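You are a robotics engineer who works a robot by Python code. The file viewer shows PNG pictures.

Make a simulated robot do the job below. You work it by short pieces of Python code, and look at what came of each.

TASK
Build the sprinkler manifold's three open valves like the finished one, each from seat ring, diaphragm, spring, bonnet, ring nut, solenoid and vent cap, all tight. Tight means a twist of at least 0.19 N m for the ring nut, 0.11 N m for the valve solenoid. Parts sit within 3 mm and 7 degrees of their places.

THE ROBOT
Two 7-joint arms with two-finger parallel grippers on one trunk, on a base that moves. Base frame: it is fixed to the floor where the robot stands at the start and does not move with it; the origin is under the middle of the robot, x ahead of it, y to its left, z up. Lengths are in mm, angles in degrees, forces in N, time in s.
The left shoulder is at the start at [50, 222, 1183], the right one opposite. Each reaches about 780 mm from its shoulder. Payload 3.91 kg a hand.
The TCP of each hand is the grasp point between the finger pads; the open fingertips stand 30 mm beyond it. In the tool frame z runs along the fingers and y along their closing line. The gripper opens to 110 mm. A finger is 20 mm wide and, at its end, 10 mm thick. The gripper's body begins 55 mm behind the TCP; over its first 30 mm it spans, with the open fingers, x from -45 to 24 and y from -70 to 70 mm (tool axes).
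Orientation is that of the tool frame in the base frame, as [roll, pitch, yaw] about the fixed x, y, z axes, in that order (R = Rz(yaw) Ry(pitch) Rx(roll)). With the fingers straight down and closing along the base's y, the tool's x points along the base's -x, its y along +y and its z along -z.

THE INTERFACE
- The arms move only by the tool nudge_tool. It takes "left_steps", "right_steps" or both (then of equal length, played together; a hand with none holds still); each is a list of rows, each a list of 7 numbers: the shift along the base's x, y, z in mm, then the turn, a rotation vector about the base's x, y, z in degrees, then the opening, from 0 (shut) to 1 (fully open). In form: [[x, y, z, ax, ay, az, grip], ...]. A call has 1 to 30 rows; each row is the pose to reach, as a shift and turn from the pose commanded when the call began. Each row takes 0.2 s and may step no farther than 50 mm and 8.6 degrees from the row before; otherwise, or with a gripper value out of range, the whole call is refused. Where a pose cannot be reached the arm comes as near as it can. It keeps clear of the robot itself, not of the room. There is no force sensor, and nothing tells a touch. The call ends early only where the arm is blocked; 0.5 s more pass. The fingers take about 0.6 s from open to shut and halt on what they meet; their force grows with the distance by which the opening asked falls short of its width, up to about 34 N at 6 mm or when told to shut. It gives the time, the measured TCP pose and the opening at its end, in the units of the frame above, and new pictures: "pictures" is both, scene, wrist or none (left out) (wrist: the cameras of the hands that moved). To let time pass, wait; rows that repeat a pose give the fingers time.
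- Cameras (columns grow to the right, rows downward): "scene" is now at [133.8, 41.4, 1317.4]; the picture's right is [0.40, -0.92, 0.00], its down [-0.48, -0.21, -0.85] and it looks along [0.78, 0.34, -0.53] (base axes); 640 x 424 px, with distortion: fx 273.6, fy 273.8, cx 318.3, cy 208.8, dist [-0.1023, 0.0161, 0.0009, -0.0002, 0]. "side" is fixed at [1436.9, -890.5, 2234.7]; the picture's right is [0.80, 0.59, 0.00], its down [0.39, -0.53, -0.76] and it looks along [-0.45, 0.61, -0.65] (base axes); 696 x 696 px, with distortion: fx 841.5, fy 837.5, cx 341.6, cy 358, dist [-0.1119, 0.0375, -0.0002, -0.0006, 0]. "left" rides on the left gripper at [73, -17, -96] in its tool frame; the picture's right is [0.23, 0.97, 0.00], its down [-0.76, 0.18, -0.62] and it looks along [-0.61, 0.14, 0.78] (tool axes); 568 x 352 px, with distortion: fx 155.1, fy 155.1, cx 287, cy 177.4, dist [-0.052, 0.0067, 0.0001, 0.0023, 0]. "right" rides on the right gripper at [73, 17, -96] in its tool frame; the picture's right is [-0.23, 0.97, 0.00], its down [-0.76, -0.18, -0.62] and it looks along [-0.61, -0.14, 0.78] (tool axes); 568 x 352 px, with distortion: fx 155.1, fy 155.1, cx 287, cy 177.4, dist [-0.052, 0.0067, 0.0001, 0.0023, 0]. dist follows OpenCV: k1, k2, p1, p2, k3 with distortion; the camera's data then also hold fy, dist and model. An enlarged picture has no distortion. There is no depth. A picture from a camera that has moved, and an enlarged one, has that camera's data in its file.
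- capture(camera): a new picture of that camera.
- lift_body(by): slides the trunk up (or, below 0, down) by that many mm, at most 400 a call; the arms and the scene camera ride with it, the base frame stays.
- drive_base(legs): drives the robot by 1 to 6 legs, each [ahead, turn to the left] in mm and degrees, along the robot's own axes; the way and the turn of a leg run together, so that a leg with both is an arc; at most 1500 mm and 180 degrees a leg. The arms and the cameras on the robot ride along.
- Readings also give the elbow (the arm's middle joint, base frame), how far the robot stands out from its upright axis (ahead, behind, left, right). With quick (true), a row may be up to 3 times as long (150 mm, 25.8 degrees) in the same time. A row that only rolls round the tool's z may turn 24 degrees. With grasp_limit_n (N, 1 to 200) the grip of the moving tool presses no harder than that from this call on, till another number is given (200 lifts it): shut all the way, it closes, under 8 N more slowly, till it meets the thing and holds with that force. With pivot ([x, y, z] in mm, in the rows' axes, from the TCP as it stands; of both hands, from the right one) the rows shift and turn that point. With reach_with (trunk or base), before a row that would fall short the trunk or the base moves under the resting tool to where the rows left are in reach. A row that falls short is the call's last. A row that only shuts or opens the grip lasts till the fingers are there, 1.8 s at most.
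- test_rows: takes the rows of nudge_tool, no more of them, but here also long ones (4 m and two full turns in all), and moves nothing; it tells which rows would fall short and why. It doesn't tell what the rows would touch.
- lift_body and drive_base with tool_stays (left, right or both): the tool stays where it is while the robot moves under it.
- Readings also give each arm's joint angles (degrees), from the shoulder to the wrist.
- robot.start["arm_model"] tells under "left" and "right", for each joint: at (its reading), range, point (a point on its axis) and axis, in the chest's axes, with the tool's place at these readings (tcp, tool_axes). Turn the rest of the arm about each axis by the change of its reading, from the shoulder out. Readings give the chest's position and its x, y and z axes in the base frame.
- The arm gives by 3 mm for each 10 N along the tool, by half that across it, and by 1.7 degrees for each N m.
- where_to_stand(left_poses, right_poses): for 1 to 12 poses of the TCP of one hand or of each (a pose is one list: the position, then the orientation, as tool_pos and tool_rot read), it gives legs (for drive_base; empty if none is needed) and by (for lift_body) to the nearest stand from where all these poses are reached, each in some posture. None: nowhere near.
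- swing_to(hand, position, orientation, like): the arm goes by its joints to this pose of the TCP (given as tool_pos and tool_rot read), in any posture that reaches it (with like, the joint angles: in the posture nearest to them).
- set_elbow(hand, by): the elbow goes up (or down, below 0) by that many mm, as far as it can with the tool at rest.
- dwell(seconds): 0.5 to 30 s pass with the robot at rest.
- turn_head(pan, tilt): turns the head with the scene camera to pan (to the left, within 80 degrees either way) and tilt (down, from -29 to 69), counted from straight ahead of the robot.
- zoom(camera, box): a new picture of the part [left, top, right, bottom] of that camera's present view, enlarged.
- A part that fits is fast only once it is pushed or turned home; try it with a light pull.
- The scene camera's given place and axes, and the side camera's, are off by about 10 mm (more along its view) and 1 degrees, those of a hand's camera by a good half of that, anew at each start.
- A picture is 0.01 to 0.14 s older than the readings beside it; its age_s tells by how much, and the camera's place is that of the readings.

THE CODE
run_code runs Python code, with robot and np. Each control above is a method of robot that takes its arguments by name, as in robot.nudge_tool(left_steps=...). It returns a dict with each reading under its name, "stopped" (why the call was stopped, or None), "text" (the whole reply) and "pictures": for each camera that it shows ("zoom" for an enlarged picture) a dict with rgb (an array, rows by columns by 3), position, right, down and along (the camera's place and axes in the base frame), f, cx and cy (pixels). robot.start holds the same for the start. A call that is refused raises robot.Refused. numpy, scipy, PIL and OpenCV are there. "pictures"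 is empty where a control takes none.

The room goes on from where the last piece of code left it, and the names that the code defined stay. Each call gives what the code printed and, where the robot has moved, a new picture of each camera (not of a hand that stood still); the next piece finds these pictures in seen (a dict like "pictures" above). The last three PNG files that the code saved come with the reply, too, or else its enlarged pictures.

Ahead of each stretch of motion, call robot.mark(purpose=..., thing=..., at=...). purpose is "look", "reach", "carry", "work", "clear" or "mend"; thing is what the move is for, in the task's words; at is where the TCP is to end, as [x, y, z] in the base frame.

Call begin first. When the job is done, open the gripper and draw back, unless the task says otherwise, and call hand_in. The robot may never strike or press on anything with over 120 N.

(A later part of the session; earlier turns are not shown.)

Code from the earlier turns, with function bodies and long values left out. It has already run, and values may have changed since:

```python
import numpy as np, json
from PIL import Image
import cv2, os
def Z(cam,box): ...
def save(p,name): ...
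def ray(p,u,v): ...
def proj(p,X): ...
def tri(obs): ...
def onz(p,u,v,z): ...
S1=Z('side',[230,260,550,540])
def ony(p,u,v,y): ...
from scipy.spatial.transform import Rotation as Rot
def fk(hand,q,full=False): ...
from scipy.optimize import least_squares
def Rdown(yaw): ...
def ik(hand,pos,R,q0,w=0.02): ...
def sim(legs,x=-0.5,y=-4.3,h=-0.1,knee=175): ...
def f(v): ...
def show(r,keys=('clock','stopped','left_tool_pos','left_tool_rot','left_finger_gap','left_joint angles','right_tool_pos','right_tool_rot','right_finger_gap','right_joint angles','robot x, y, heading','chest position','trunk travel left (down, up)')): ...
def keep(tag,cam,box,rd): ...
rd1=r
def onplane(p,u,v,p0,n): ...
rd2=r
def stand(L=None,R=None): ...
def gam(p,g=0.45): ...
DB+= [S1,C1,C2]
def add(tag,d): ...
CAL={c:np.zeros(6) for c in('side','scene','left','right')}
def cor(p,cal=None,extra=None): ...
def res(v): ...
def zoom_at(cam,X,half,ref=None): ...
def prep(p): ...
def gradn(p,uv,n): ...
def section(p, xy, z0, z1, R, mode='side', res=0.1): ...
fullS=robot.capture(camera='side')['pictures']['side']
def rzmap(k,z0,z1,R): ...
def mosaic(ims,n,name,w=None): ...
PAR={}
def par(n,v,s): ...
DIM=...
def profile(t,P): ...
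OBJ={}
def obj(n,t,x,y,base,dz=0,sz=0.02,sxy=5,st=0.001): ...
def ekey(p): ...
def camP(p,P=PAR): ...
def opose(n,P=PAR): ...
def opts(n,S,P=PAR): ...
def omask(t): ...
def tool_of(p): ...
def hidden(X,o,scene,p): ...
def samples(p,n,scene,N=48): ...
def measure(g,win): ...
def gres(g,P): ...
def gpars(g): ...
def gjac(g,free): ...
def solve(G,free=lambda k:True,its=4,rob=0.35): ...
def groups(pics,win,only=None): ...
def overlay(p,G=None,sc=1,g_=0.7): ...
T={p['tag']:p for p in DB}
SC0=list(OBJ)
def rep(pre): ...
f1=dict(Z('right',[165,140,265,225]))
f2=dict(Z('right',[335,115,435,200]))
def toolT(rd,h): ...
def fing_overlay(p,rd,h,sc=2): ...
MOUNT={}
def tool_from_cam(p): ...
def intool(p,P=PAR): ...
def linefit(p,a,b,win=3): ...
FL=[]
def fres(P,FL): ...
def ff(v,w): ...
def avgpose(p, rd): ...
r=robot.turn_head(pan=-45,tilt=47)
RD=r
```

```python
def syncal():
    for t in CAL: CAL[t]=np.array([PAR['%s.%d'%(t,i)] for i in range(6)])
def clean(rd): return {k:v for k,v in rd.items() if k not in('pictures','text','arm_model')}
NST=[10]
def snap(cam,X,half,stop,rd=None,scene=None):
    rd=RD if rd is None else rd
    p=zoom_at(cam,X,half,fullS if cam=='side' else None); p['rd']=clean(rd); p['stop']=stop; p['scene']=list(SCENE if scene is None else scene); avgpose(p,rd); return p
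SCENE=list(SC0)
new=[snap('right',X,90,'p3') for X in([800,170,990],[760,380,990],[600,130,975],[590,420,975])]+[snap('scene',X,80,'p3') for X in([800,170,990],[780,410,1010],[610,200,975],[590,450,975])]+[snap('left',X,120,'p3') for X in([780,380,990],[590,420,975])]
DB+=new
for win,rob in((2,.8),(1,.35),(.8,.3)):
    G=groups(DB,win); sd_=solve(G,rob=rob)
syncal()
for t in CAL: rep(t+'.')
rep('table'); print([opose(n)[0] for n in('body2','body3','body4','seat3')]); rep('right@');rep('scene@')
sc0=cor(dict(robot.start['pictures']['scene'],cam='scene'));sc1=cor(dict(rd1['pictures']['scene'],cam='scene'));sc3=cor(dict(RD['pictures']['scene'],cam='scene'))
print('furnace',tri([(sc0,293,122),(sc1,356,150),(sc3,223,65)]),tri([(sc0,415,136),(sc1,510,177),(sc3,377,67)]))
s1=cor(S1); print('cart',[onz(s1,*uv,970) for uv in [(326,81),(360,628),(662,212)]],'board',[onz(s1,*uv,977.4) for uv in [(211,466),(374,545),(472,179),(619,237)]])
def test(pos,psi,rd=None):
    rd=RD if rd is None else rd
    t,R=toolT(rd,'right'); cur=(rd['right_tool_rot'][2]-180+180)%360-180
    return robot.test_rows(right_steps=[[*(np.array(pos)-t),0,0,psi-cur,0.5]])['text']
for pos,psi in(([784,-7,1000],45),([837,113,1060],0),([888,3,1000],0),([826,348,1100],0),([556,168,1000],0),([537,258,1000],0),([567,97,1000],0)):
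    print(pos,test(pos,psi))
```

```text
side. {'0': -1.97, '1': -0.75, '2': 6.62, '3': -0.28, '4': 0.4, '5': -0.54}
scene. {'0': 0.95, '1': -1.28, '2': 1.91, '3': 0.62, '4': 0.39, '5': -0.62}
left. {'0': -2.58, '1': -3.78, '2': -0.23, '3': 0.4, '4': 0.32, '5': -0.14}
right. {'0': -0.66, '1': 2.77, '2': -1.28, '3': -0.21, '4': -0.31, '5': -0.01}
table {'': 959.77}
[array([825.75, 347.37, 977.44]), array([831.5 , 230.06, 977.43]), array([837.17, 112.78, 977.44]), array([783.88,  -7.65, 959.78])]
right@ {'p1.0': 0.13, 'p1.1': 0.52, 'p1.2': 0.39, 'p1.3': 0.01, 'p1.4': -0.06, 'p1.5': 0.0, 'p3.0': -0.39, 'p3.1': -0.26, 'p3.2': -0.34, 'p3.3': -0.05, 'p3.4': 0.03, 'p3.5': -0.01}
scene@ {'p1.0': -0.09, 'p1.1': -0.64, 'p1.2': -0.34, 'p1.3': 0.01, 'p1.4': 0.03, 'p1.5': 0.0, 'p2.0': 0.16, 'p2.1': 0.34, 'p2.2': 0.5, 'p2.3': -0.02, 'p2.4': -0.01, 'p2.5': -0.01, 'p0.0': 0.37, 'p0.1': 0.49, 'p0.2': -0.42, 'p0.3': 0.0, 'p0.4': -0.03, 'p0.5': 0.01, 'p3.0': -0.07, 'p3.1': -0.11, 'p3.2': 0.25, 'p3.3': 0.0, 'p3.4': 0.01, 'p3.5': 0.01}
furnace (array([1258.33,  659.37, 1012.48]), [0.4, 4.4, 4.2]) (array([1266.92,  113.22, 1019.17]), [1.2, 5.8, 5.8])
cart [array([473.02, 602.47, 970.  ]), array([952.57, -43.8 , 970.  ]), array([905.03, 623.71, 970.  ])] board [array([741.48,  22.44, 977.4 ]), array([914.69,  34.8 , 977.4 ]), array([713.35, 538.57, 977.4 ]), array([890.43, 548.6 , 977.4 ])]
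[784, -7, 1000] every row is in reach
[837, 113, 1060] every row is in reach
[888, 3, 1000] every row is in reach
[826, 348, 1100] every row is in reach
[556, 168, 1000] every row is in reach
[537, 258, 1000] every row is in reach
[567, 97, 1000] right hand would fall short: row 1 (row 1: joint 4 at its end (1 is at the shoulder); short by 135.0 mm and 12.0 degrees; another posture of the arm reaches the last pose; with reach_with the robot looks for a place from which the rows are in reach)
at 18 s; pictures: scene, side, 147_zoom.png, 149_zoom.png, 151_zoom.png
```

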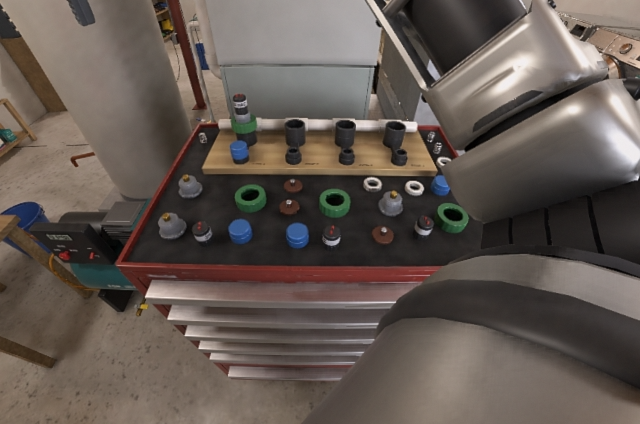

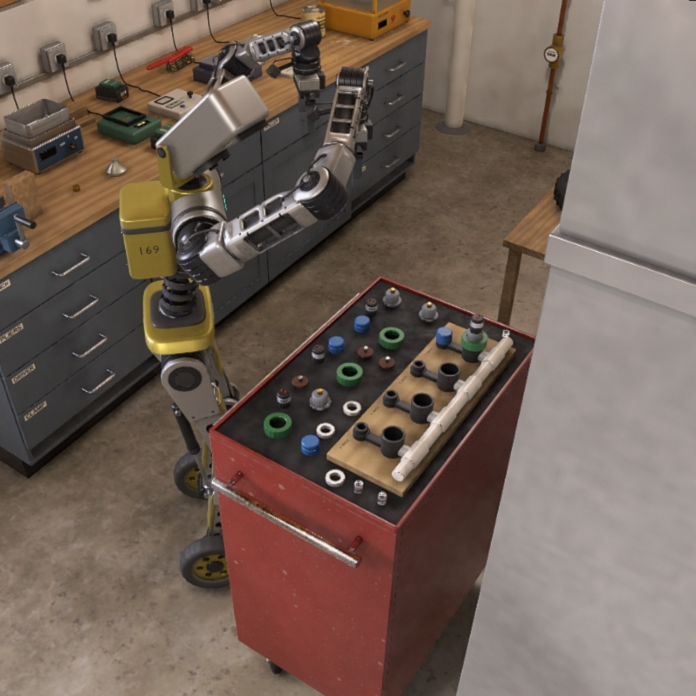

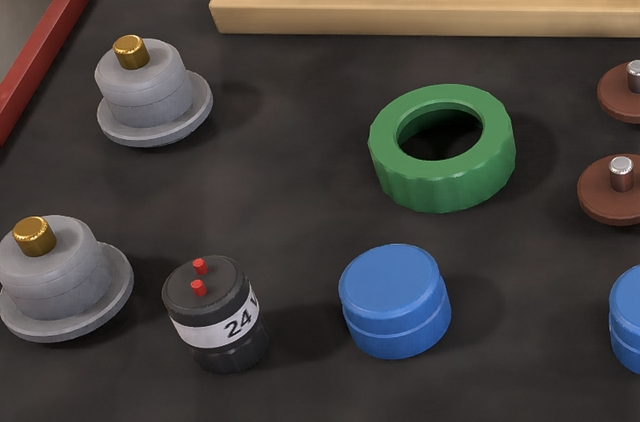

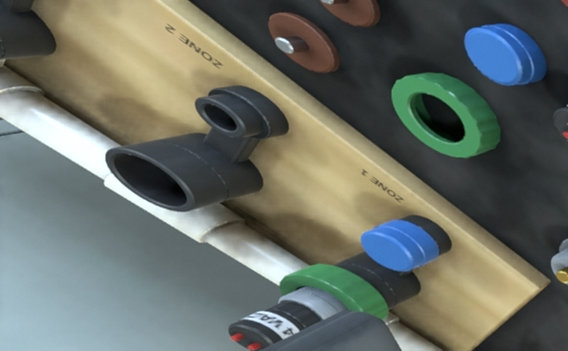

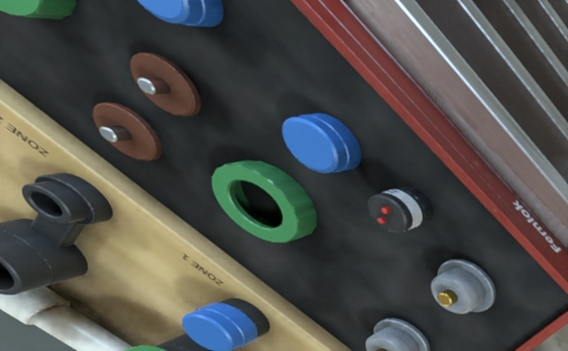

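```python
HAND='right'
FLIP=np.diag([-1.,1,-1])
def extraP(p,P=PAR):
    camP(p,P); return np.array([P['%s.%d'%(ekey(p),i)] for i in range(6)])
def tool_est(p,P=PAR):
    """true TCP and upright tool axes at the stop of hand picture p"""
    t,R=tool_from_cam(p); e=extraP(p,P); Re=Rot.from_rotvec(np.radians(e[3:])).as_matrix(); c=np.array(p['position'])
    return c+e[:3]+Re@(t-c),Re@R@FLIP
def opose(n,P=PAR):
    o=OBJ[n]; m=o.get('pn',n); c=np.array([P[m+'.x'],P[m+'.y'],(P[o['base']] if o['base'] else 0)+P[m+'.z']]); R=Rot.from_rotvec(np.radians([P[m+'.a'],P[m+'.b'],0])).as_matrix()
    if 'hp' in o:
        t,U=tool_est(o['hp'],P); return t+U@c,U@R
    return c,R
def gpars(g):
    n=g['n'];o=OBJ[n];t=o['t'];p=g['p'];m=o.get('pn',n); L=[m+'.'+k for k in'xyzab']+[t+'.'+k for k in DIM[t]]+['%s.%d'%(p['cam'],i) for i in range(6)]
    if o['base']: L.append(o['base'])
    if ekey(p): L+=['%s.%d'%(ekey(p),i) for i in range(6)]
    if 'hp' in o and ekey(o['hp'])!=ekey(p): L+=['%s.%d'%(ekey(o['hp']),i) for i in range(6)]
    return L
def psi_of(rd,h=None): return (rd[(h or HAND)+'_tool_rot'][2])%360-180
CMD=np.array([*RD['right_tool_pos'],psi_of(RD),110.])   # x y z yaw opening(mm)
def plan(wps,start=None,acc=14):
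    """wps: (x,y,z,yaw,opening,speed mm/row,blend mm); gives smooth rows (absolute)"""
    s=(CMD if start is None else np.array(start,float)).copy(); P=[s]+[np.array(w[:5],float) for w in wps]; V=[w[5] for w in wps]; B=[w[6] if len(w)>6 else 0 for w in wps]
    Q=[s];VV=[V[0]];cur=s
    for i in range(1,len(P)):
        a,b=P[i-1],P[i]; la=np.linalg.norm((b-a)[:3])
        if i<len(P)-1 and B[i-1]>0:
            c=P[i+1]; lb=np.linalg.norm((c-b)[:3]); fa=min(B[i-1]/max(la,1e-6),.5 if (i>1 and B[i-2]>0) else .9); fb=min(B[i-1]/max(lb,1e-6),.5 if (i<len(P)-2 and B[i]>0) else .9)
            p0=b+(a-b)*fa;p2=b+(c-b)*fb
            for t in np.linspace(0,1,61)[1:]: Q.append(cur+(p0-cur)*t);VV.append(V[i-1])
            for t in np.linspace(0,1,41)[1:]: Q.append((1-t)**2*p0+2*t*(1-t)*b+t*t*p2);VV.append(V[i-1]*(1-t)+V[i]*t)
            cur=p2
        else:
            for t in np.linspace(0,1,101)[1:]: Q.append(cur+(b-cur)*t);VV.append(V[i-1])
            cur=b
    Q=np.array(Q);VV=np.array(VV,float); d=np.diff(Q,axis=0); ds=np.maximum(np.maximum(np.linalg.norm(d[:,:3],axis=1),abs(d[:,3])*46/8.2),1e-6)
    v=VV.copy(); v[0]=min(v[0],3);v[-1]=min(v[-1],2)
    for i in range(1,len(v)): v[i]=min(v[i],np.sqrt(v[i-1]**2+2*acc*ds[i-1]))
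    for i in range(len(v)-2,-1,-1): v[i]=min(v[i],np.sqrt(v[i+1]**2+2*acc*ds[i]))
    t=np.r_[0,np.cumsum(ds*2/(v[1:]+v[:-1]))]; n=max(int(np.ceil(t[-1])),1); tt=np.linspace(0,t[-1],n+1)[1:]
    return np.stack([np.interp(tt,t,Q[:,k]) for k in range(5)],-1)
def boxpts(lo,hi,st=4):
    g=np.meshgrid(*[np.linspace(a,b,max(int((b-a)/st)+1,2)) for a,b in zip(lo,hi)],indexing='ij'); X=np.stack(g,-1).reshape(-1,3)
    return X[((X==lo)|(X==hi)).any(1)]
_F=np.vstack([boxpts([-10,0,5],[10,10,30],2.5),boxpts([-10,0,-40],[10,15,5],5),boxpts([-14,0,-55],[14,22,-40],6)])
_B=np.vstack([boxpts([-45,-70,-85],[24,70,-55],8),boxpts([-60,-75,-130],[45,75,-85],12),boxpts([45,-20,-125],[95,40,-80],10)])
CB=Rot.from_euler('z',2.75,degrees=True).as_matrix()
def sdbox(X,c,h):
    q=abs((X-c)@CB)-h; return np.linalg.norm(np.maximum(q,0),axis=1)+np.minimum(q.max(1),0)
def sdcyl(X,c,r,z0,z1):
    a=np.hypot(X[:,0]-c[0],X[:,1]-c[1])-r; b=np.maximum(c[2]+z0-X[:,2],X[:,2]-c[2]-z1); return np.hypot(np.maximum(a,0),np.maximum(b,0))+np.minimum(np.maximum(a,b),0)
CYL={'seat':[(18.8,0,9.6)],'dia':[(18.6,0,12.5),(5,0,24.7)],'bon':[(23.5,0,10.2),(17,0,33.2),(6,0,43.6)],'nut':[(29.8,0,21)],'sol':[(14.3,0,37.6),(8,0,43)],'cap':[(19.3,0,25)],'body':[(23.7,0,47.8)],'vent':[(18,0,13.5),(14,0,26)],'spr':[(9.7,0,24)]}
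def clearance(rows,skip=(),held=None,start=None,verbose=True,n=4):
    R_=np.vstack([CMD if start is None else start,rows]); D=np.vstack([a+(b-a)*t for a,b in zip(R_[:-1],R_[1:]) for t in np.linspace(0,1,n+1)[1:]]); best={}
    poses={m:opose(m)[0] for m in SCENE if m not in skip}; b4=opose('body4')[0]; b1=opose('body1')[0]
    for w in D:
        if w[2]>1190: continue
        g=max(w[4],held[2] if held else 0)/2; F=_F+[0,g,0]; X=np.vstack([F,F*[1,-1,1],_B])@FLIP
        if held:
            an=np.linspace(0,6.28,24); X=np.vstack([X]+[np.stack([r*np.cos(an),r*np.sin(an),0*an+z+held[1]],-1) for r,z0,z1 in CYL[held[0]] for z in(z0,z1)])
        X=X@Rot.from_euler('z',w[3],degrees=True).as_matrix().T+w[:3]; X=X[X[:,2]<1130]
        if not len(X): continue
        dd={'table':X[:,2].min()-PAR['table'],'board':sdbox(X,np.array([815,286,968.5]),np.array([88,259,9])).min(),'pipe':sdbox(X,(b4+b1)/2+[52,2,22],np.array([18,235,20])).min(),
            'rimR':sdbox(X,np.array([725,-52,960]),np.array([230,6,12])).min(),'rimL':sdbox(X,np.array([690,612,960]),np.array([230,6,12])).min(),'rimF':sdbox(X,np.array([492,270,960]),np.array([6,340,12])).min(),'rimB':sdbox(X,np.array([925,290,960]),np.array([6,340,12])).min()}
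        for m,c in poses.items():
            if np.hypot(*(c-w[:3])[:2])<150: dd[m]=min(sdcyl(X,c,*cy).min() for cy in CYL[OBJ[m]['t']])
        for m,v in dd.items():
            if m not in skip: best[m]=min(best.get(m,1e9),v)
    b=sorted(best.items(),key=lambda kv:kv[1])
    if verbose: print('rows',len(rows),'clear:',[(m,round(float(v),1)) for m,v in b[:4]])
    return b[0][1] if b else 99
def rel(rows,start=None):
    s=CMD if start is None else start
    return [[*map(float,w[:3]-s[:3]),0.,0.,float(w[3]-s[3]),float(np.clip(w[4]/110,0,1))] for w in rows]
def reach_ok(rows):
    k=max(1,int(np.ceil(len(rows)/30))); t=robot.test_rows(**{HAND+'_steps':rel(list(rows[k-1::k][:29])+[rows[-1]])})['text']
    if 'every row' not in t: print(t)
    return 'every row' in t
def run(rows,say=True,**kw):
    global CMD,RD
    rows=np.array(rows,float)
    while len(rows):
        k=len(rows) if len(rows)<=30 else min(30,int(np.ceil(len(rows)/2)))
        r=robot.nudge_tool(**{HAND+'_steps':rel(rows[:k])},**kw); RD=r; CMD=rows[k-1].copy(); rows=rows[k:]
        if r['stopped']:
            print('STOPPED',r['stopped']); CMD[:3]=r[HAND+'_tool_pos']; CMD[3]+=(psi_of(r)-CMD[3]+180)%360-180; status(); raise RuntimeError('stopped')
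    if say: status()
    return r
def status():
    r=RD; ro=r[HAND+'_tool_rot']
    print('t=%.1f'%r['clock'],'tcp',r[HAND+'_tool_pos'],'err',np.array(r[HAND+'_tool_pos'])-CMD[:3],'dyaw %.2f'%((psi_of(r)-CMD[3]+180)%360-180),'tilt %.1f %.1f'%(ro[0]%360-180,ro[1]),'gap',r[HAND+'_finger_gap'],'q',r[HAND+'_joint angles'],'elbow',r[HAND+'_elbow'],'chest z',r['chest position'][2])
def simarm(rows):
    c=np.array(RD['chest position']);A=np.array(RD['chest axes']);q=np.array(RD[HAND+'_joint angles']);out=[]
    for w in rows:
        q,e=ik(HAND,A@(w[:3]-c),A@Rdown(w[3]),q,0.05); out.append((q,A.T@fk(HAND,q,True)[2][3]+c,e))
    return out
c=opose('seat1')[0]
rows=plan([(640,300,1190,15,70,45,120),(c[0],c[1],1090,0,54,40,50),(c[0],c[1],1022,0,52,30)])
print(rows); clearance(rows); print(reach_ok(rows)); print(simarm(rows)[-1])
```

```text
[[ 448.13  497.4  1329.42   46.51  108.78]
 [ 462.51  482.6  1318.97   44.15  105.87]
 [ 485.27  459.19 1302.43   40.41  101.27]
 [ 512.7   430.97 1282.5    35.91   95.73]
 [ 540.14  402.74 1262.56   31.4    90.18]
 [ 567.57  374.5  1242.62   26.89   84.64]
 [ 593.74  346.11 1222.37   22.47   79.25]
 [ 617.48  317.44 1201.54   18.22   74.15]
 [ 638.39  288.48 1180.09   14.15   69.41]
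 [ 656.01  259.3  1157.99   10.33   65.08]
 [ 669.84  230.01 1135.26    6.79   61.24]
 [ 682.13  201.16 1112.      3.41   57.61]
 [ 690.76  180.93 1083.65    1.03   54.71]
 [ 694.23  172.78 1052.84    0.08   52.97]
 [ 694.51  172.12 1030.7     0.     52.26]
 [ 694.51  172.12 1022.      0.     52.  ]]
rows 16 clear: [('seat1', 23.7), ('board', 29.9), ('table', 32.2), ('vent3', 37.7)]
True
(array([  99.68,   94.34, -103.18,  111.94,   88.  ,  -87.  ,   65.29]), array([ 556.12,  -80.65, 1227.78]), np.float64(0.0017001944164498303))
at 18 s; pictures: scene, side
```

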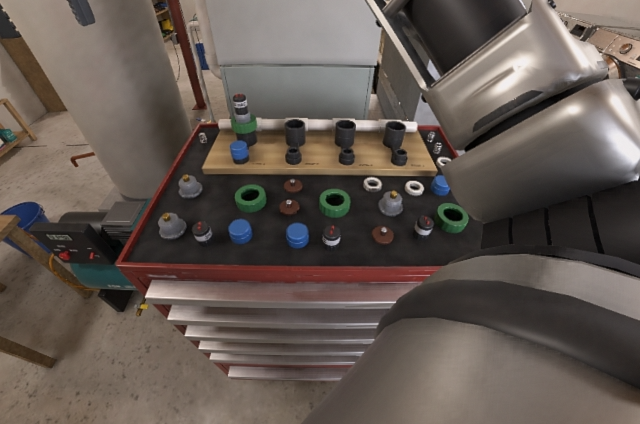

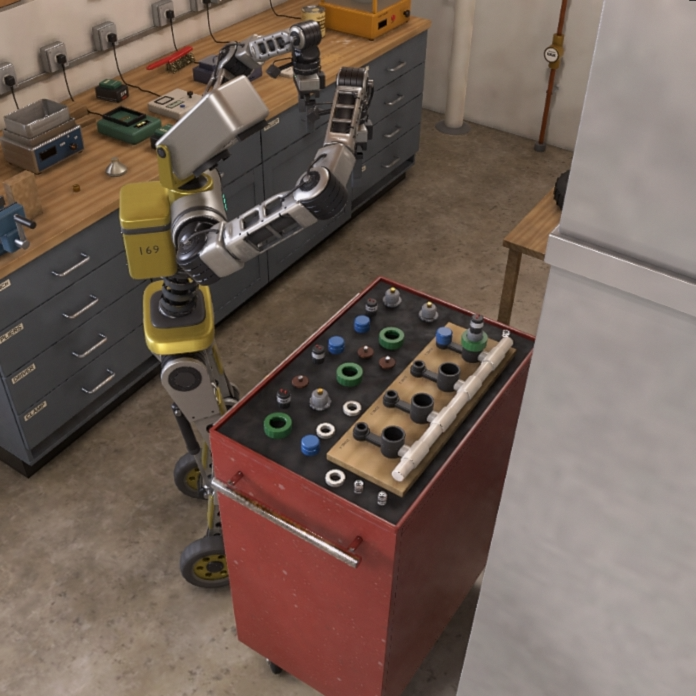

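```python
robot.mark(purpose='reach',thing='seat ring',at=[float(c[0]),float(c[1]),994.5])
run(rows)
def newstop(): NST[0]+=1; return 's%d'%NST[0]
sp=newstop()
new=[snap('right',c+[0,0,5],45,sp),snap('right',[810,230,1000],70,sp),snap('right',[800,113,1000],70,sp),snap('right',[630,200,975],70,sp),snap('scene',[800,170,990],80,sp),snap('scene',[780,410,1010],80,sp),snap('scene',c+[0,0,25],60,sp)]
DB+=new
for win,rob in((2,.8),(1,.35),(.8,.3)):
    G=groups(DB,win); sd_=solve(G,rob=rob)
syncal()
for t in CAL: rep(t+'.')
rep('table'); print([opose(n)[0] for n in('body2','body3','body4','seat1')]); rep('right@')
print('tool',tool_est(new[0])[0])
mosaic([overlay(p) for p in new[:4]],2,'a.png')
f3=snap('side',CMD[:3]-[0,0,25],50,sp); 
mosaic([fing_overlay(f3,RD,'right',1),fing_overlay(new[-1],RD,'right',1)],2,'b.png')
```

```text
t=22.0 tcp [696.5, 173.1, 1023.3] err [1.99 0.98 1.3 ] dyaw 0.10 tilt 0.0 0.2 gap 52.3 q [108.8, 94.3, -111.8, 111.6, 87.5, -87.7, 65.0] elbow [557.0, -78.9, 1223.0] chest z 1232.7
side. {'0': -2.05, '1': -0.38, '2': 3.15, '3': -0.28, '4': 0.4, '5': -0.54}
scene. {'0': 1.48, '1': -1.46, '2': 1.16, '3': 0.62, '4': 0.39, '5': -0.62}
left. {'0': -2.62, '1': -3.53, '2': -0.88, '3': 0.4, '4': 0.31, '5': -0.15}
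right. {'0': -0.56, '1': 2.66, '2': -1.69, '3': -0.18, '4': -0.24, '5': -0.03}
table {'': 959.84}
[array([826.41, 346.89, 977.51]), array([832.16, 229.39, 977.51]), array([837.85, 111.93, 977.51]), array([694.98, 171.38, 959.84])]
right@ {'p1.0': 0.47, 'p1.1': 0.76, 'p1.2': -0.21, 'p1.3': 0.03, 'p1.4': -0.05, 'p1.5': 0.06, 'p3.0': -0.16, 'p3.1': -0.52, 'p3.2': 0.24, 'p3.3': -0.06, 'p3.4': -0.01, 'p3.5': -0.06, 's11.0': -0.61, 's11.1': 0.43, 's11.2': 0.04, 's11.3': 0.03, 's11.4': 0.02, 's11.5': -0.0}
tool [ 695.16  174.21 1023.16]
at 22 s; pictures: scene, right, side, a.png, b.png
```

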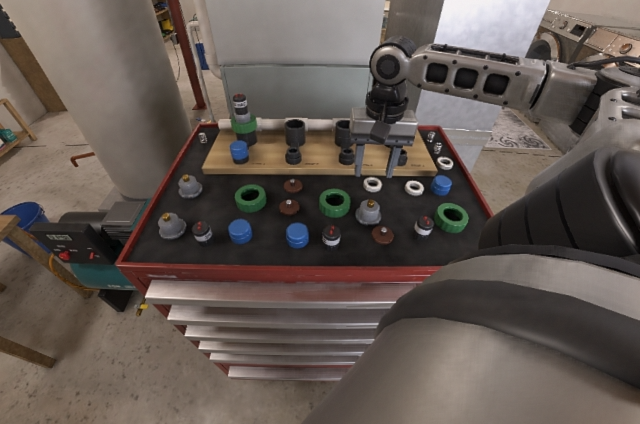

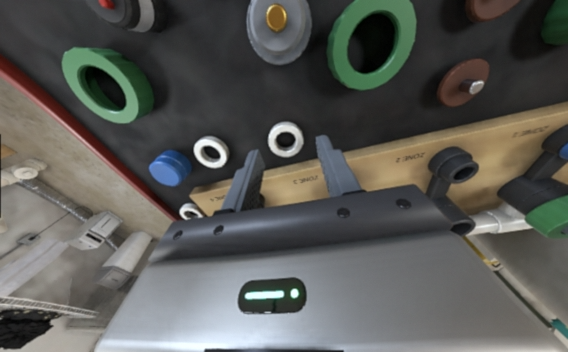

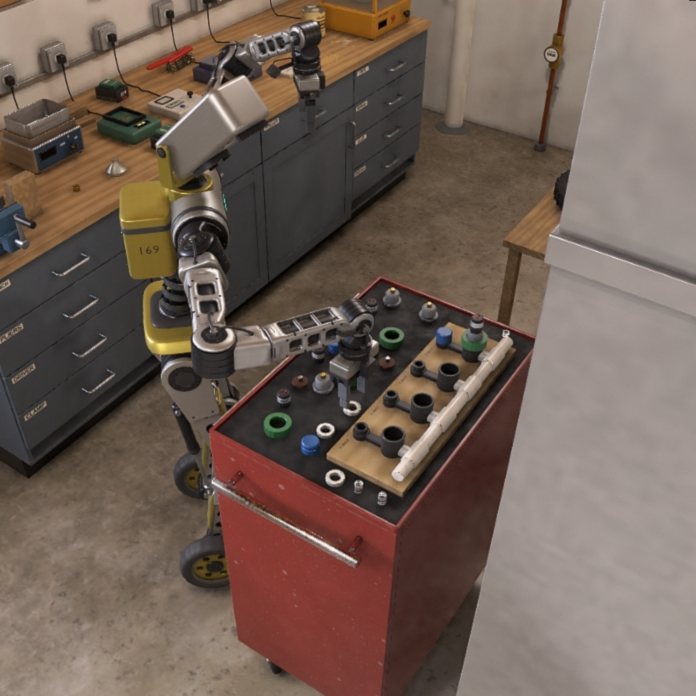

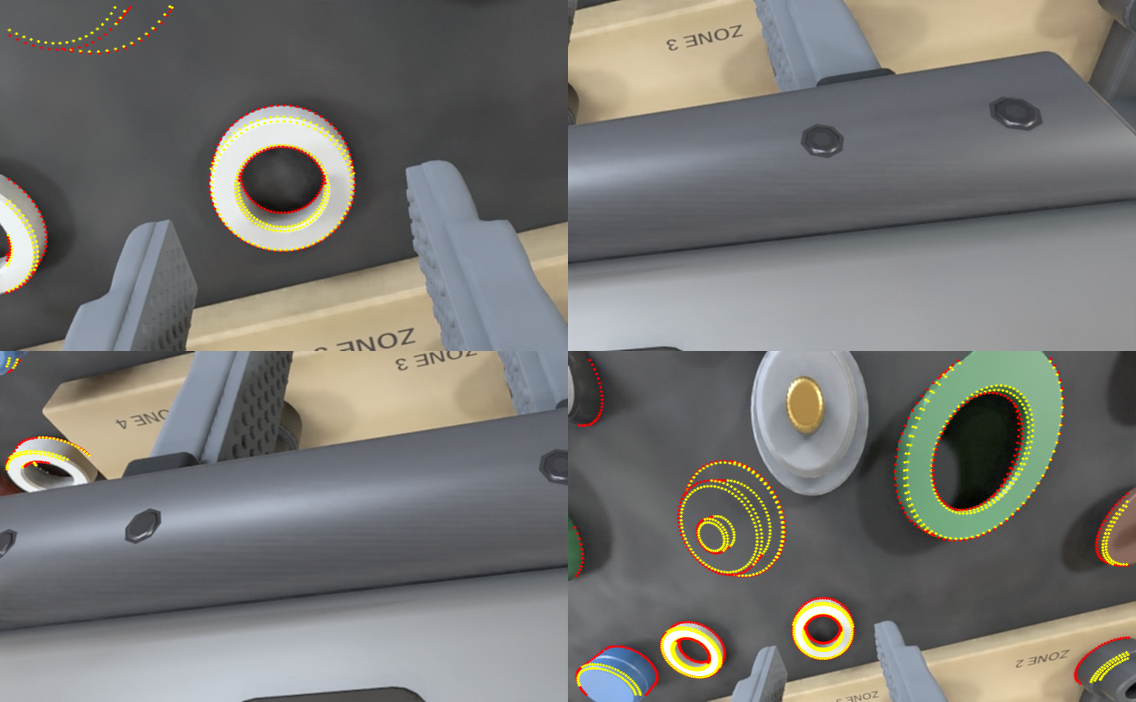

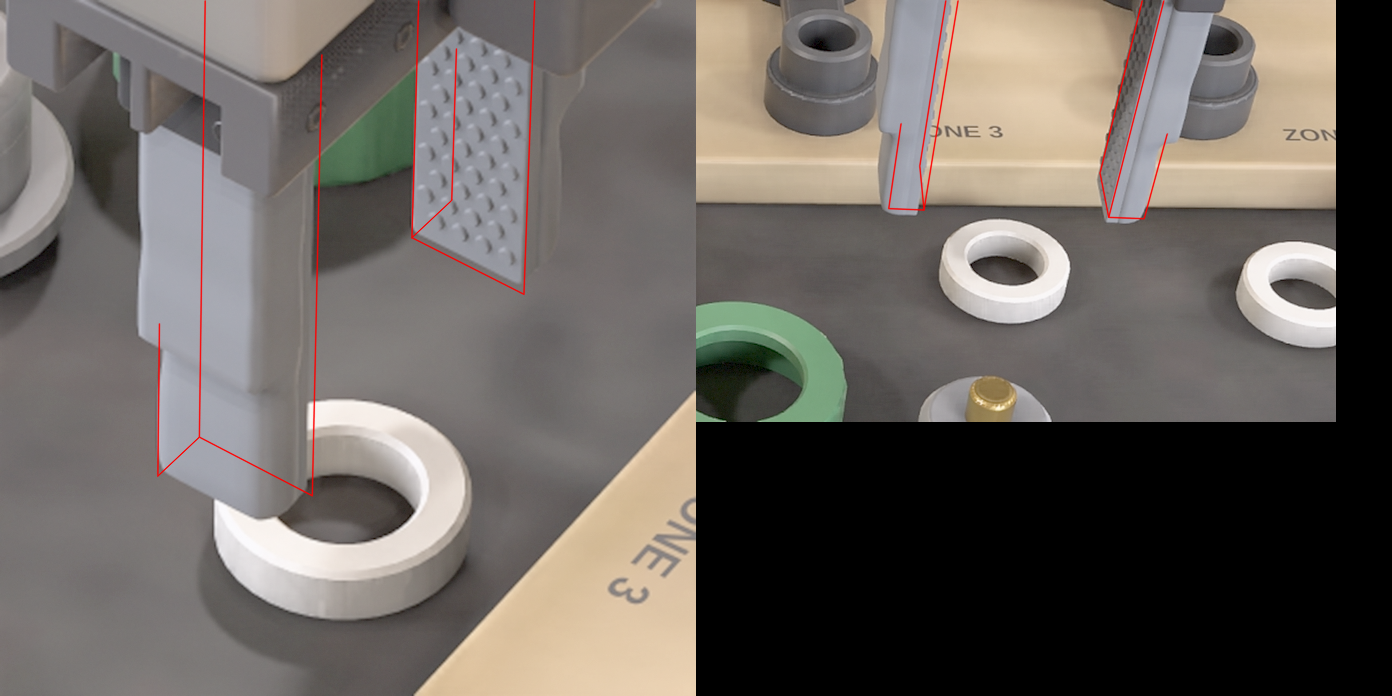

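```python
qh=camP(new[3]); print(onz(qh,804-568,404-351,PAR['table']+43.6))
X=onz(qh,804-568,404-351,PAR['table']+43.6)
def moved(n,n2,x,y,pics=()):
    obj(n2,OBJ[n]['t'],x,y,'table'); SCENE[SCENE.index(n)]=n2
    for p in pics: p['scene']=list(SCENE)
moved('bonC','bonD',X[0],X[1],new)
ex=[snap('side',[X[0],X[1],980],60,sp),snap('scene',[X[0],X[1],980],60,sp)]; DB+=ex
for win,rob in((2.5,1),(1.2,.5)):
    solve(groups(new+ex,win,['bonD']),free=lambda k:k.startswith('bonD.'),rob=rob)
for win,rob in((1,.35),(.8,.3)):
    G=groups(DB,win); sd_=solve(G,rob=rob)
syncal(); print('bonD',opose('bonD')[0],'seat1',opose('seat1')[0],'tool',tool_est(new[0])[0])
for t in CAL: rep(t+'.')
def survey(name='a.png'):
    st=newstop(); ps=[snap('side',[705,270,980],330,st),snap('scene',[660,280,975],205,st)]
    mosaic([overlay(ps[0],sc=1.3),overlay(ps[1],sc=1.6)],2,name); return ps
survey(); mosaic([overlay(p) for p in ex],2,'b.png')
```

```text
[ 604.31  187.77 1003.44]
bonD [604.32 187.88 959.76] seat1 [694.99 171.4  959.76] tool [ 695.1   174.22 1023.2 ]
side. {'0': -2.14, '1': -0.44, '2': 3.01, '3': -0.28, '4': 0.41, '5': -0.54}
scene. {'0': 1.5, '1': -1.45, '2': 1.16, '3': 0.62, '4': 0.39, '5': -0.62}
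left. {'0': -2.59, '1': -3.49, '2': -0.87, '3': 0.4, '4': 0.31, '5': -0.15}
right. {'0': -0.57, '1': 2.66, '2': -1.7, '3': -0.17, '4': -0.23, '5': -0.03}
at 22 s; pictures: b.png
```

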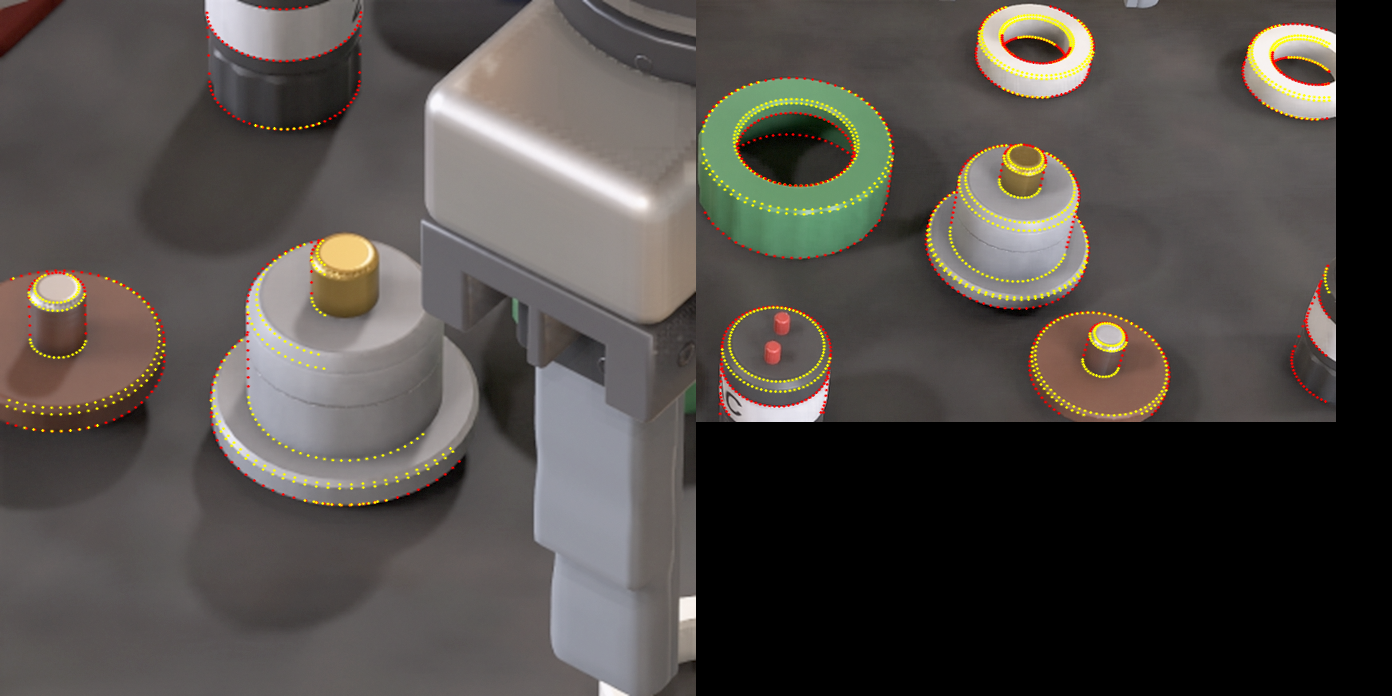

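View /workdir/runs/start0/a.png

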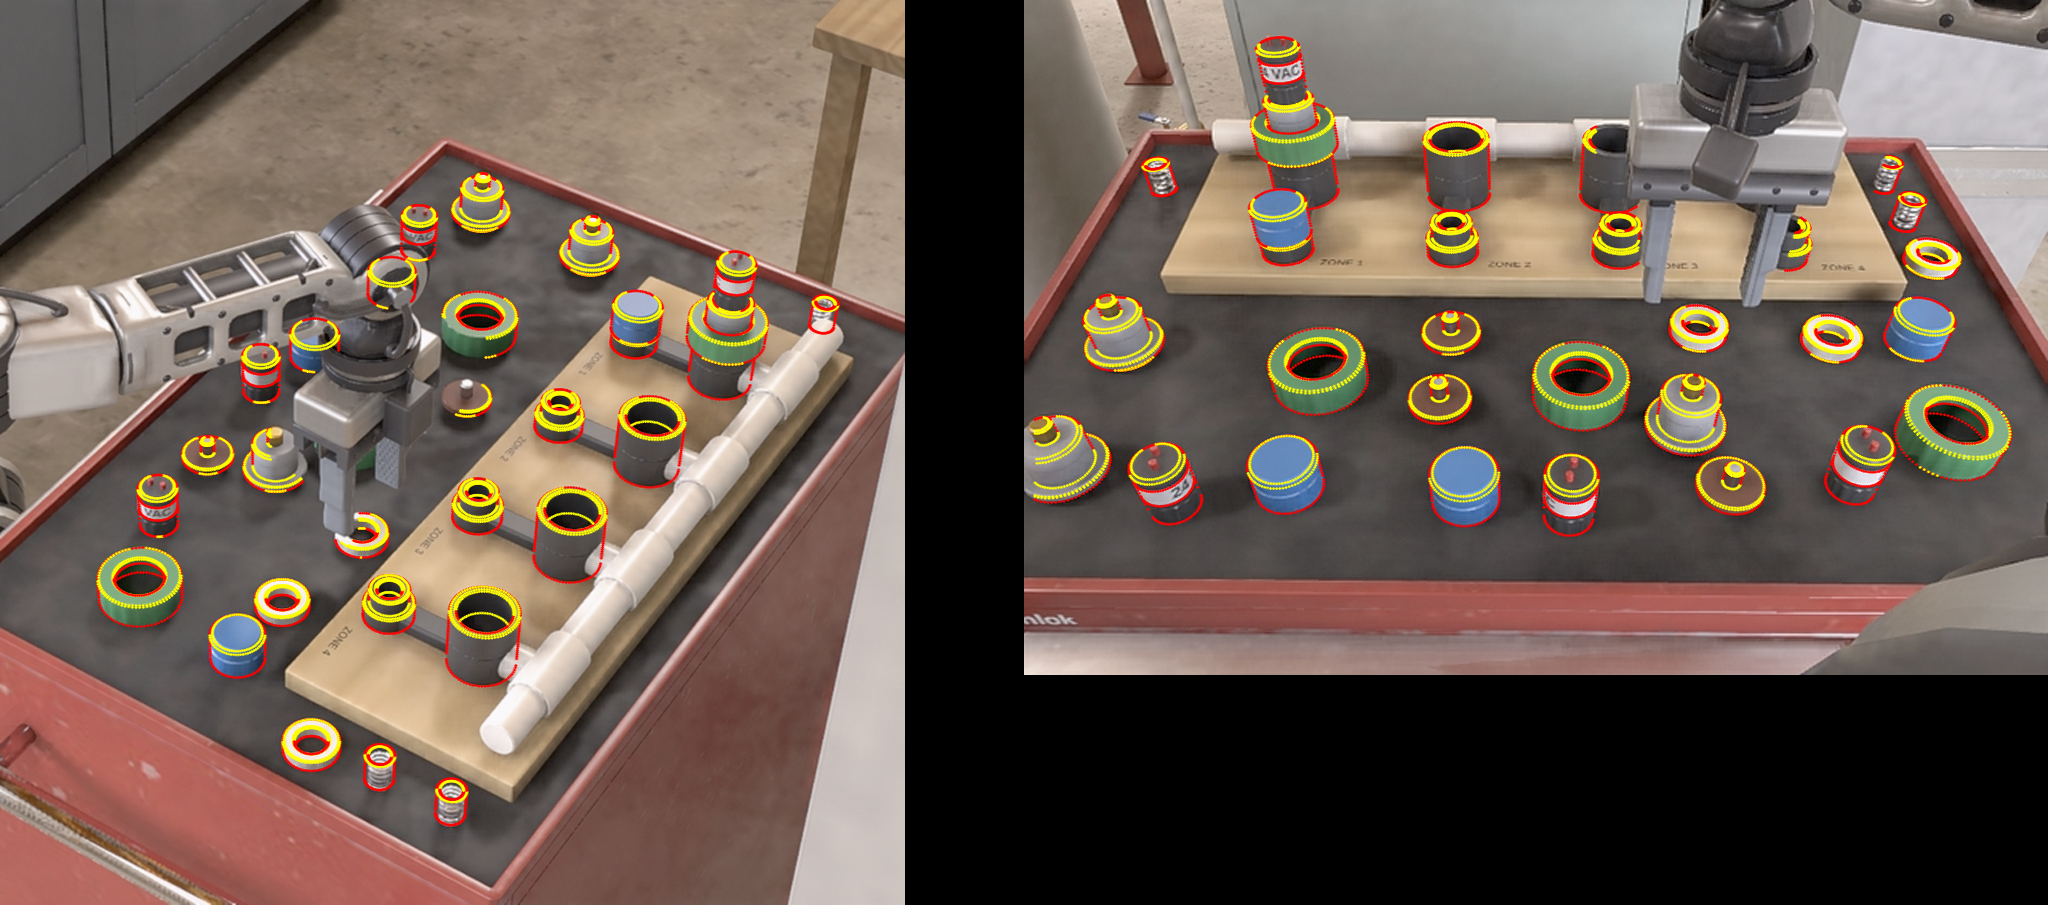

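```python
OFF=tool_est(new[0])[0]-CMD[:3]; print('OFF',OFF)
HELD=[None]; LAST={}
def look(X=None,half=45,free=(),wins=((2,.8),(1,.35),(.7,.3)),cams=('scene','side'),extra=(),pic=None,keepdb=True,upd=True):
    """pictures at rest; finds the true tool pose, the held part's place in the hand and the objects named in free"""
    global OFF
    sp=newstop(); X=CMD[:3]+OFF-[0,0,40] if X is None else np.array(X,float)
    ps=[snap(HAND,X,half,sp)]+[snap(c,X,half,sp) for c in cams]+[snap(*e,sp) for e in extra]; pre=[HAND+'@'+sp+'.','scene@'+sp+'.']+[f+'.' for f in free]; inst=None
    if HELD[0]:
        inst=HELD[0]['pn']+sp; OBJ[inst]=dict(t=HELD[0]['t'],base=None,pn=HELD[0]['pn'],hp=ps[0]); pre.append(HELD[0]['pn']+'.')
        for p in ps: p['scene'].append(inst)
    for win,rob in wins:
        G=groups(ps,win); sd=solve(G,free=lambda k:any(k.startswith(a) for a in pre),rob=rob)
    t,U=tool_est(ps[0]); 
    if upd: OFF=t-CMD[:3]
    if keepdb: DB.extend(ps)
    LAST.update(ps=ps,inst=inst,t=t,U=U,G=G)
    msg='tool %s OFF %s extra %s'%(t,OFF,extraP(ps[0])[:3])
    if inst: m=HELD[0]['pn']; msg+=' | held %s'%np.array([PAR[m+'.'+k] for k in'xyzab'])
    for f in free: msg+=' | %s %s tilt %.1f %.1f'%(f,opose(f)[0],PAR[f+'.a'],PAR[f+'.b'])
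    print(msg)
    print('  fit',' '.join('%s/%s:%.2f(%d)'%(g['p']['cam'][:2],g['n'][:7],np.sqrt(np.average(np.minimum((gres(g,PAR)/g['k'])**2,1),weights=g['w']+1e-9)),g['w'].sum()) for g in G if g['w'].sum()>8))
    if pic: mosaic([overlay(ps[0])]+[overlay(p,sc=351/p['rgb'].shape[0]) for p in ps[1:]],2,pic)
    return ps
NH=[0]
def take(n,sz=.4,sx=.7):
    """book the part n as held, from where it stood and where the tool is"""
    c=opose(n)[0]; U=Rot.from_euler('z',CMD[3],degrees=True).as_matrix(); l=U.T@(c-CMD[:3]-OFF); NH[0]+=1; pn='h%s%d'%(OBJ[n]['t'],NH[0])
    par(pn+'.x',l[0],sx);par(pn+'.y',0,.4);par(pn+'.z',l[2],sz);par(pn+'.a',0,1);par(pn+'.b',0,1)
    HELD[0]=dict(t=OBJ[n]['t'],pn=pn,w=RD[HAND+'_finger_gap']); SCENE.remove(n); print('held at',l,'gap',RD[HAND+'_finger_gap'])
def hl(): return np.array([PAR[HELD[0]['pn']+'.'+k] for k in'xyz'])
def hinfo(): return (HELD[0]['t'],hl()[2],HELD[0]['w'])
def tcp_for(X,psi):
    """commanded TCP that puts the held part's bottom centre at X"""
    return np.array(X,float)-Rot.from_euler('z',psi,degrees=True).as_matrix()@hl()-OFF
def grip(opening,force=None,n=1):
    w=CMD.copy(); w[4]=opening; kw={} if force is None else dict(grasp_limit_n=force)
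    return run([w]*n,**kw)
c=opose('seat1')[0]; g=c+[0,0,34.6]-OFF
rows=plan([(g[0],g[1],g[2]+10,0,50,14,5),(*g,0,50,7)]); clearance(rows,skip=['seat1'])
run(rows); grip(0,12)
take('seat1'); look(pic='a.png')
```

```text
OFF [0.59 2.1  1.2 ]
rows 4 clear: [('table', 3.4), ('board', 26.3), ('seat2', 32.0), ('vent3', 37.7)]
t=23.3 tcp [694.6, 167.9, 995.2] err [ 0.21 -1.4   2.04] dyaw 0.20 tilt 0.1 0.1 gap 49.9 q [105.5, 94.8, -114.0, 111.6, 85.5, -82.6, 64.8] elbow [555.2, -83.0, 1223.4] chest z 1232.7
t=24.7 tcp [694.1, 168.2, 995.7] err [-0.29 -1.1   2.54] dyaw 0.20 tilt 0.1 0.2 gap 37.2 q [105.5, 94.7, -114.0, 111.4, 85.5, -82.6, 64.7] elbow [555.8, -81.0, 1223.0] chest z 1232.7
held at [  0.    0.  -34.6] gap 37.2
tool [693.94 169.07 994.64] OFF [-0.45 -0.23  1.48] extra [-0.16  0.64  0.18] | held [  0.97   0.63 -34.84  -0.05   0.42]
  fit ri/seat2:0.24(23) ri/hseat1s:0.18(129) sc/bonD:0.22(98) sc/nutB:0.22(83) sc/seat2:0.18(51) sc/vent3:0.09(22) sc/vent4:0.13(13) sc/hseat1s:0.17(123) si/seat2:0.16(39) si/vent4:0.15(142) si/hseat1s:0.16(61)
at 25 s; pictures: scene, right, side, a.png
```

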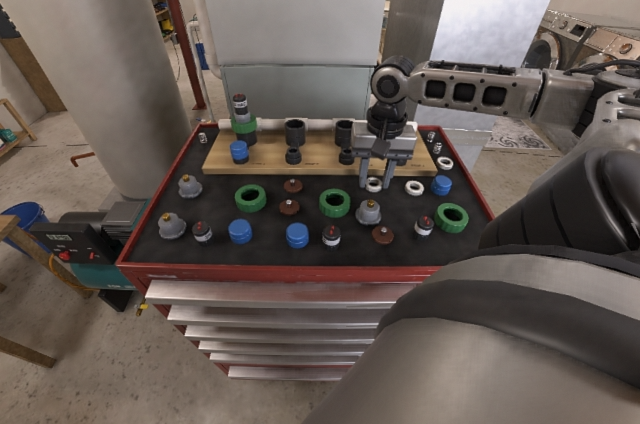

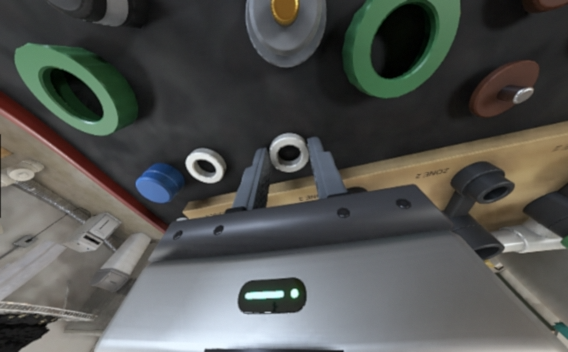

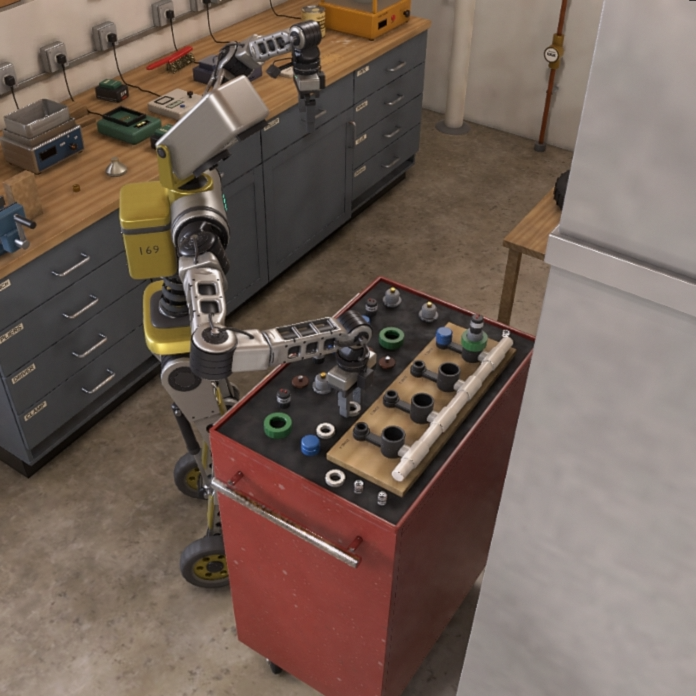

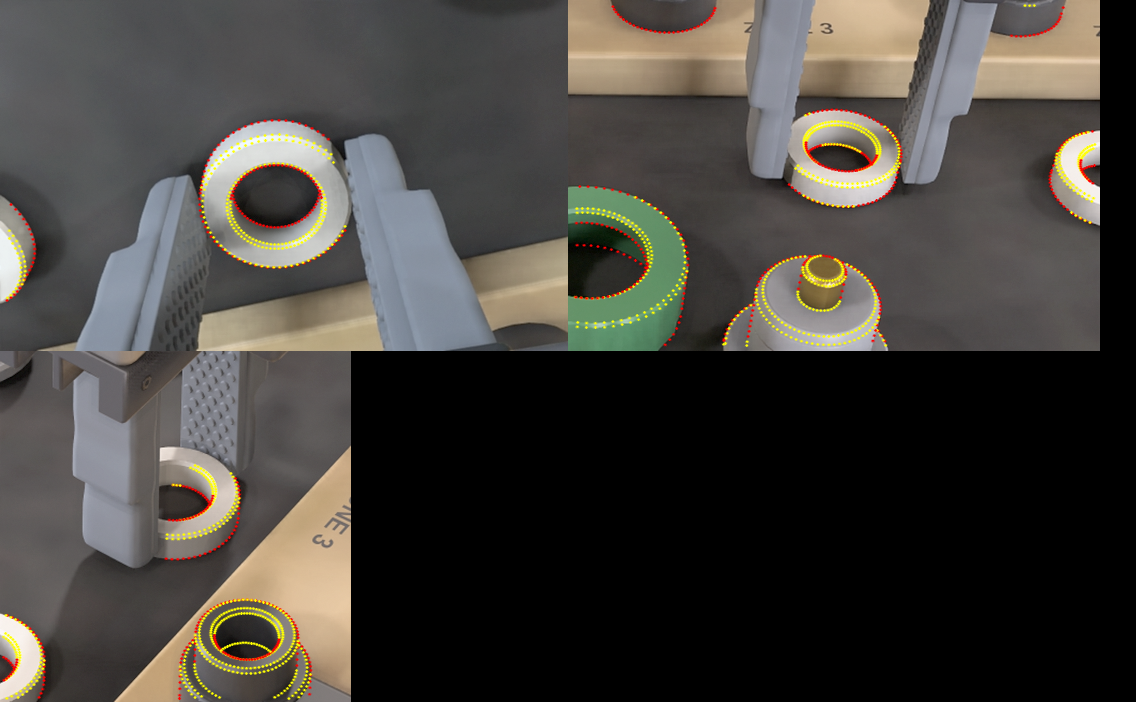

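```python
def rim(z): return opose('body%s'%z)[0]+[0,0,PAR['body.h']]
def carry(X,psi,zt,thing,end=None,skip=(),via=None,vin=12,go=True):
    """lift, travel at height zt and come down to where the held part's bottom is at X"""
    h=tcp_for(X,psi); o=CMD[4]; d=np.linalg.norm(h[:2]-CMD[:2])
    wps=[(CMD[0],CMD[1],zt,CMD[3]+(psi-CMD[3])*.08,o,35,min(45,zt-CMD[2]-18))]+([(*via,zt,(CMD[3]+psi)/2,o,44,80)] if via is not None else [])+[(h[0],h[1],zt,psi,o,44,max(zt-h[2]-16,4)),(h[0],h[1],h[2]+10,psi,o,20,0),(*h,psi,o,vin*.6)]
    rows=plan(wps); cl=clearance(rows[2:],start=rows[1],skip=list(skip)+['table'],held=hinfo())
    if not go: return rows
    assert cl>1.5 and reach_ok(rows)
    e=h if end is None else tcp_for(end,psi)
    robot.mark(purpose='carry',thing=thing,at=[float(v) for v in e+OFF]); run(rows)
def mis(tgt):
    """how far the held part's axis is from the target's, at the last look"""
    c,R=opose(LAST['inst']); d=np.array(tgt)-c; print('  to go',d); return d
carry(rim(2)+[0,0,5],0,1100,'seat ring',end=rim(2)-[0,0,3.7])
look(pic='a.png'); mis(rim(2))
```

```text
rows 10 clear: [('body2', 3.5), ('pipe', 18.4), ('board', 29.0), ('sol0', 43.0)]
t=27.6 tcp [825.7, 346.1, 1065.1] err [-0.21 -0.43  1.48] dyaw 0.20 tilt 0.1 0.2 gap 37.2 q [99.6, 49.4, -104.3, 55.2, 98.9, -87.8, 52.1] elbow [632.0, 130.8, 1260.7] chest z 1232.9
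tool [ 824.91  346.75 1064.67] OFF [-1.    0.22  1.05] extra [-0.42  0.18  0.29] | held [  0.95   0.61 -34.87   0.16   0.48]
  fit ri/body2:0.31(68) ri/body3:0.39(22) ri/hseat1s:0.23(128) sc/body2:0.21(105) sc/vent2:0.16(37) sc/body3:0.32(22) sc/body1:0.13(19) sc/nut0:0.24(19) sc/hseat1s:0.21(106) si/body2:0.23(72) si/body1:0.10(10) si/hseat1s:0.17(51)
  to go [ 0.45 -0.37 -4.55]
at 28 s; pictures: scene, right, side, a.png
```

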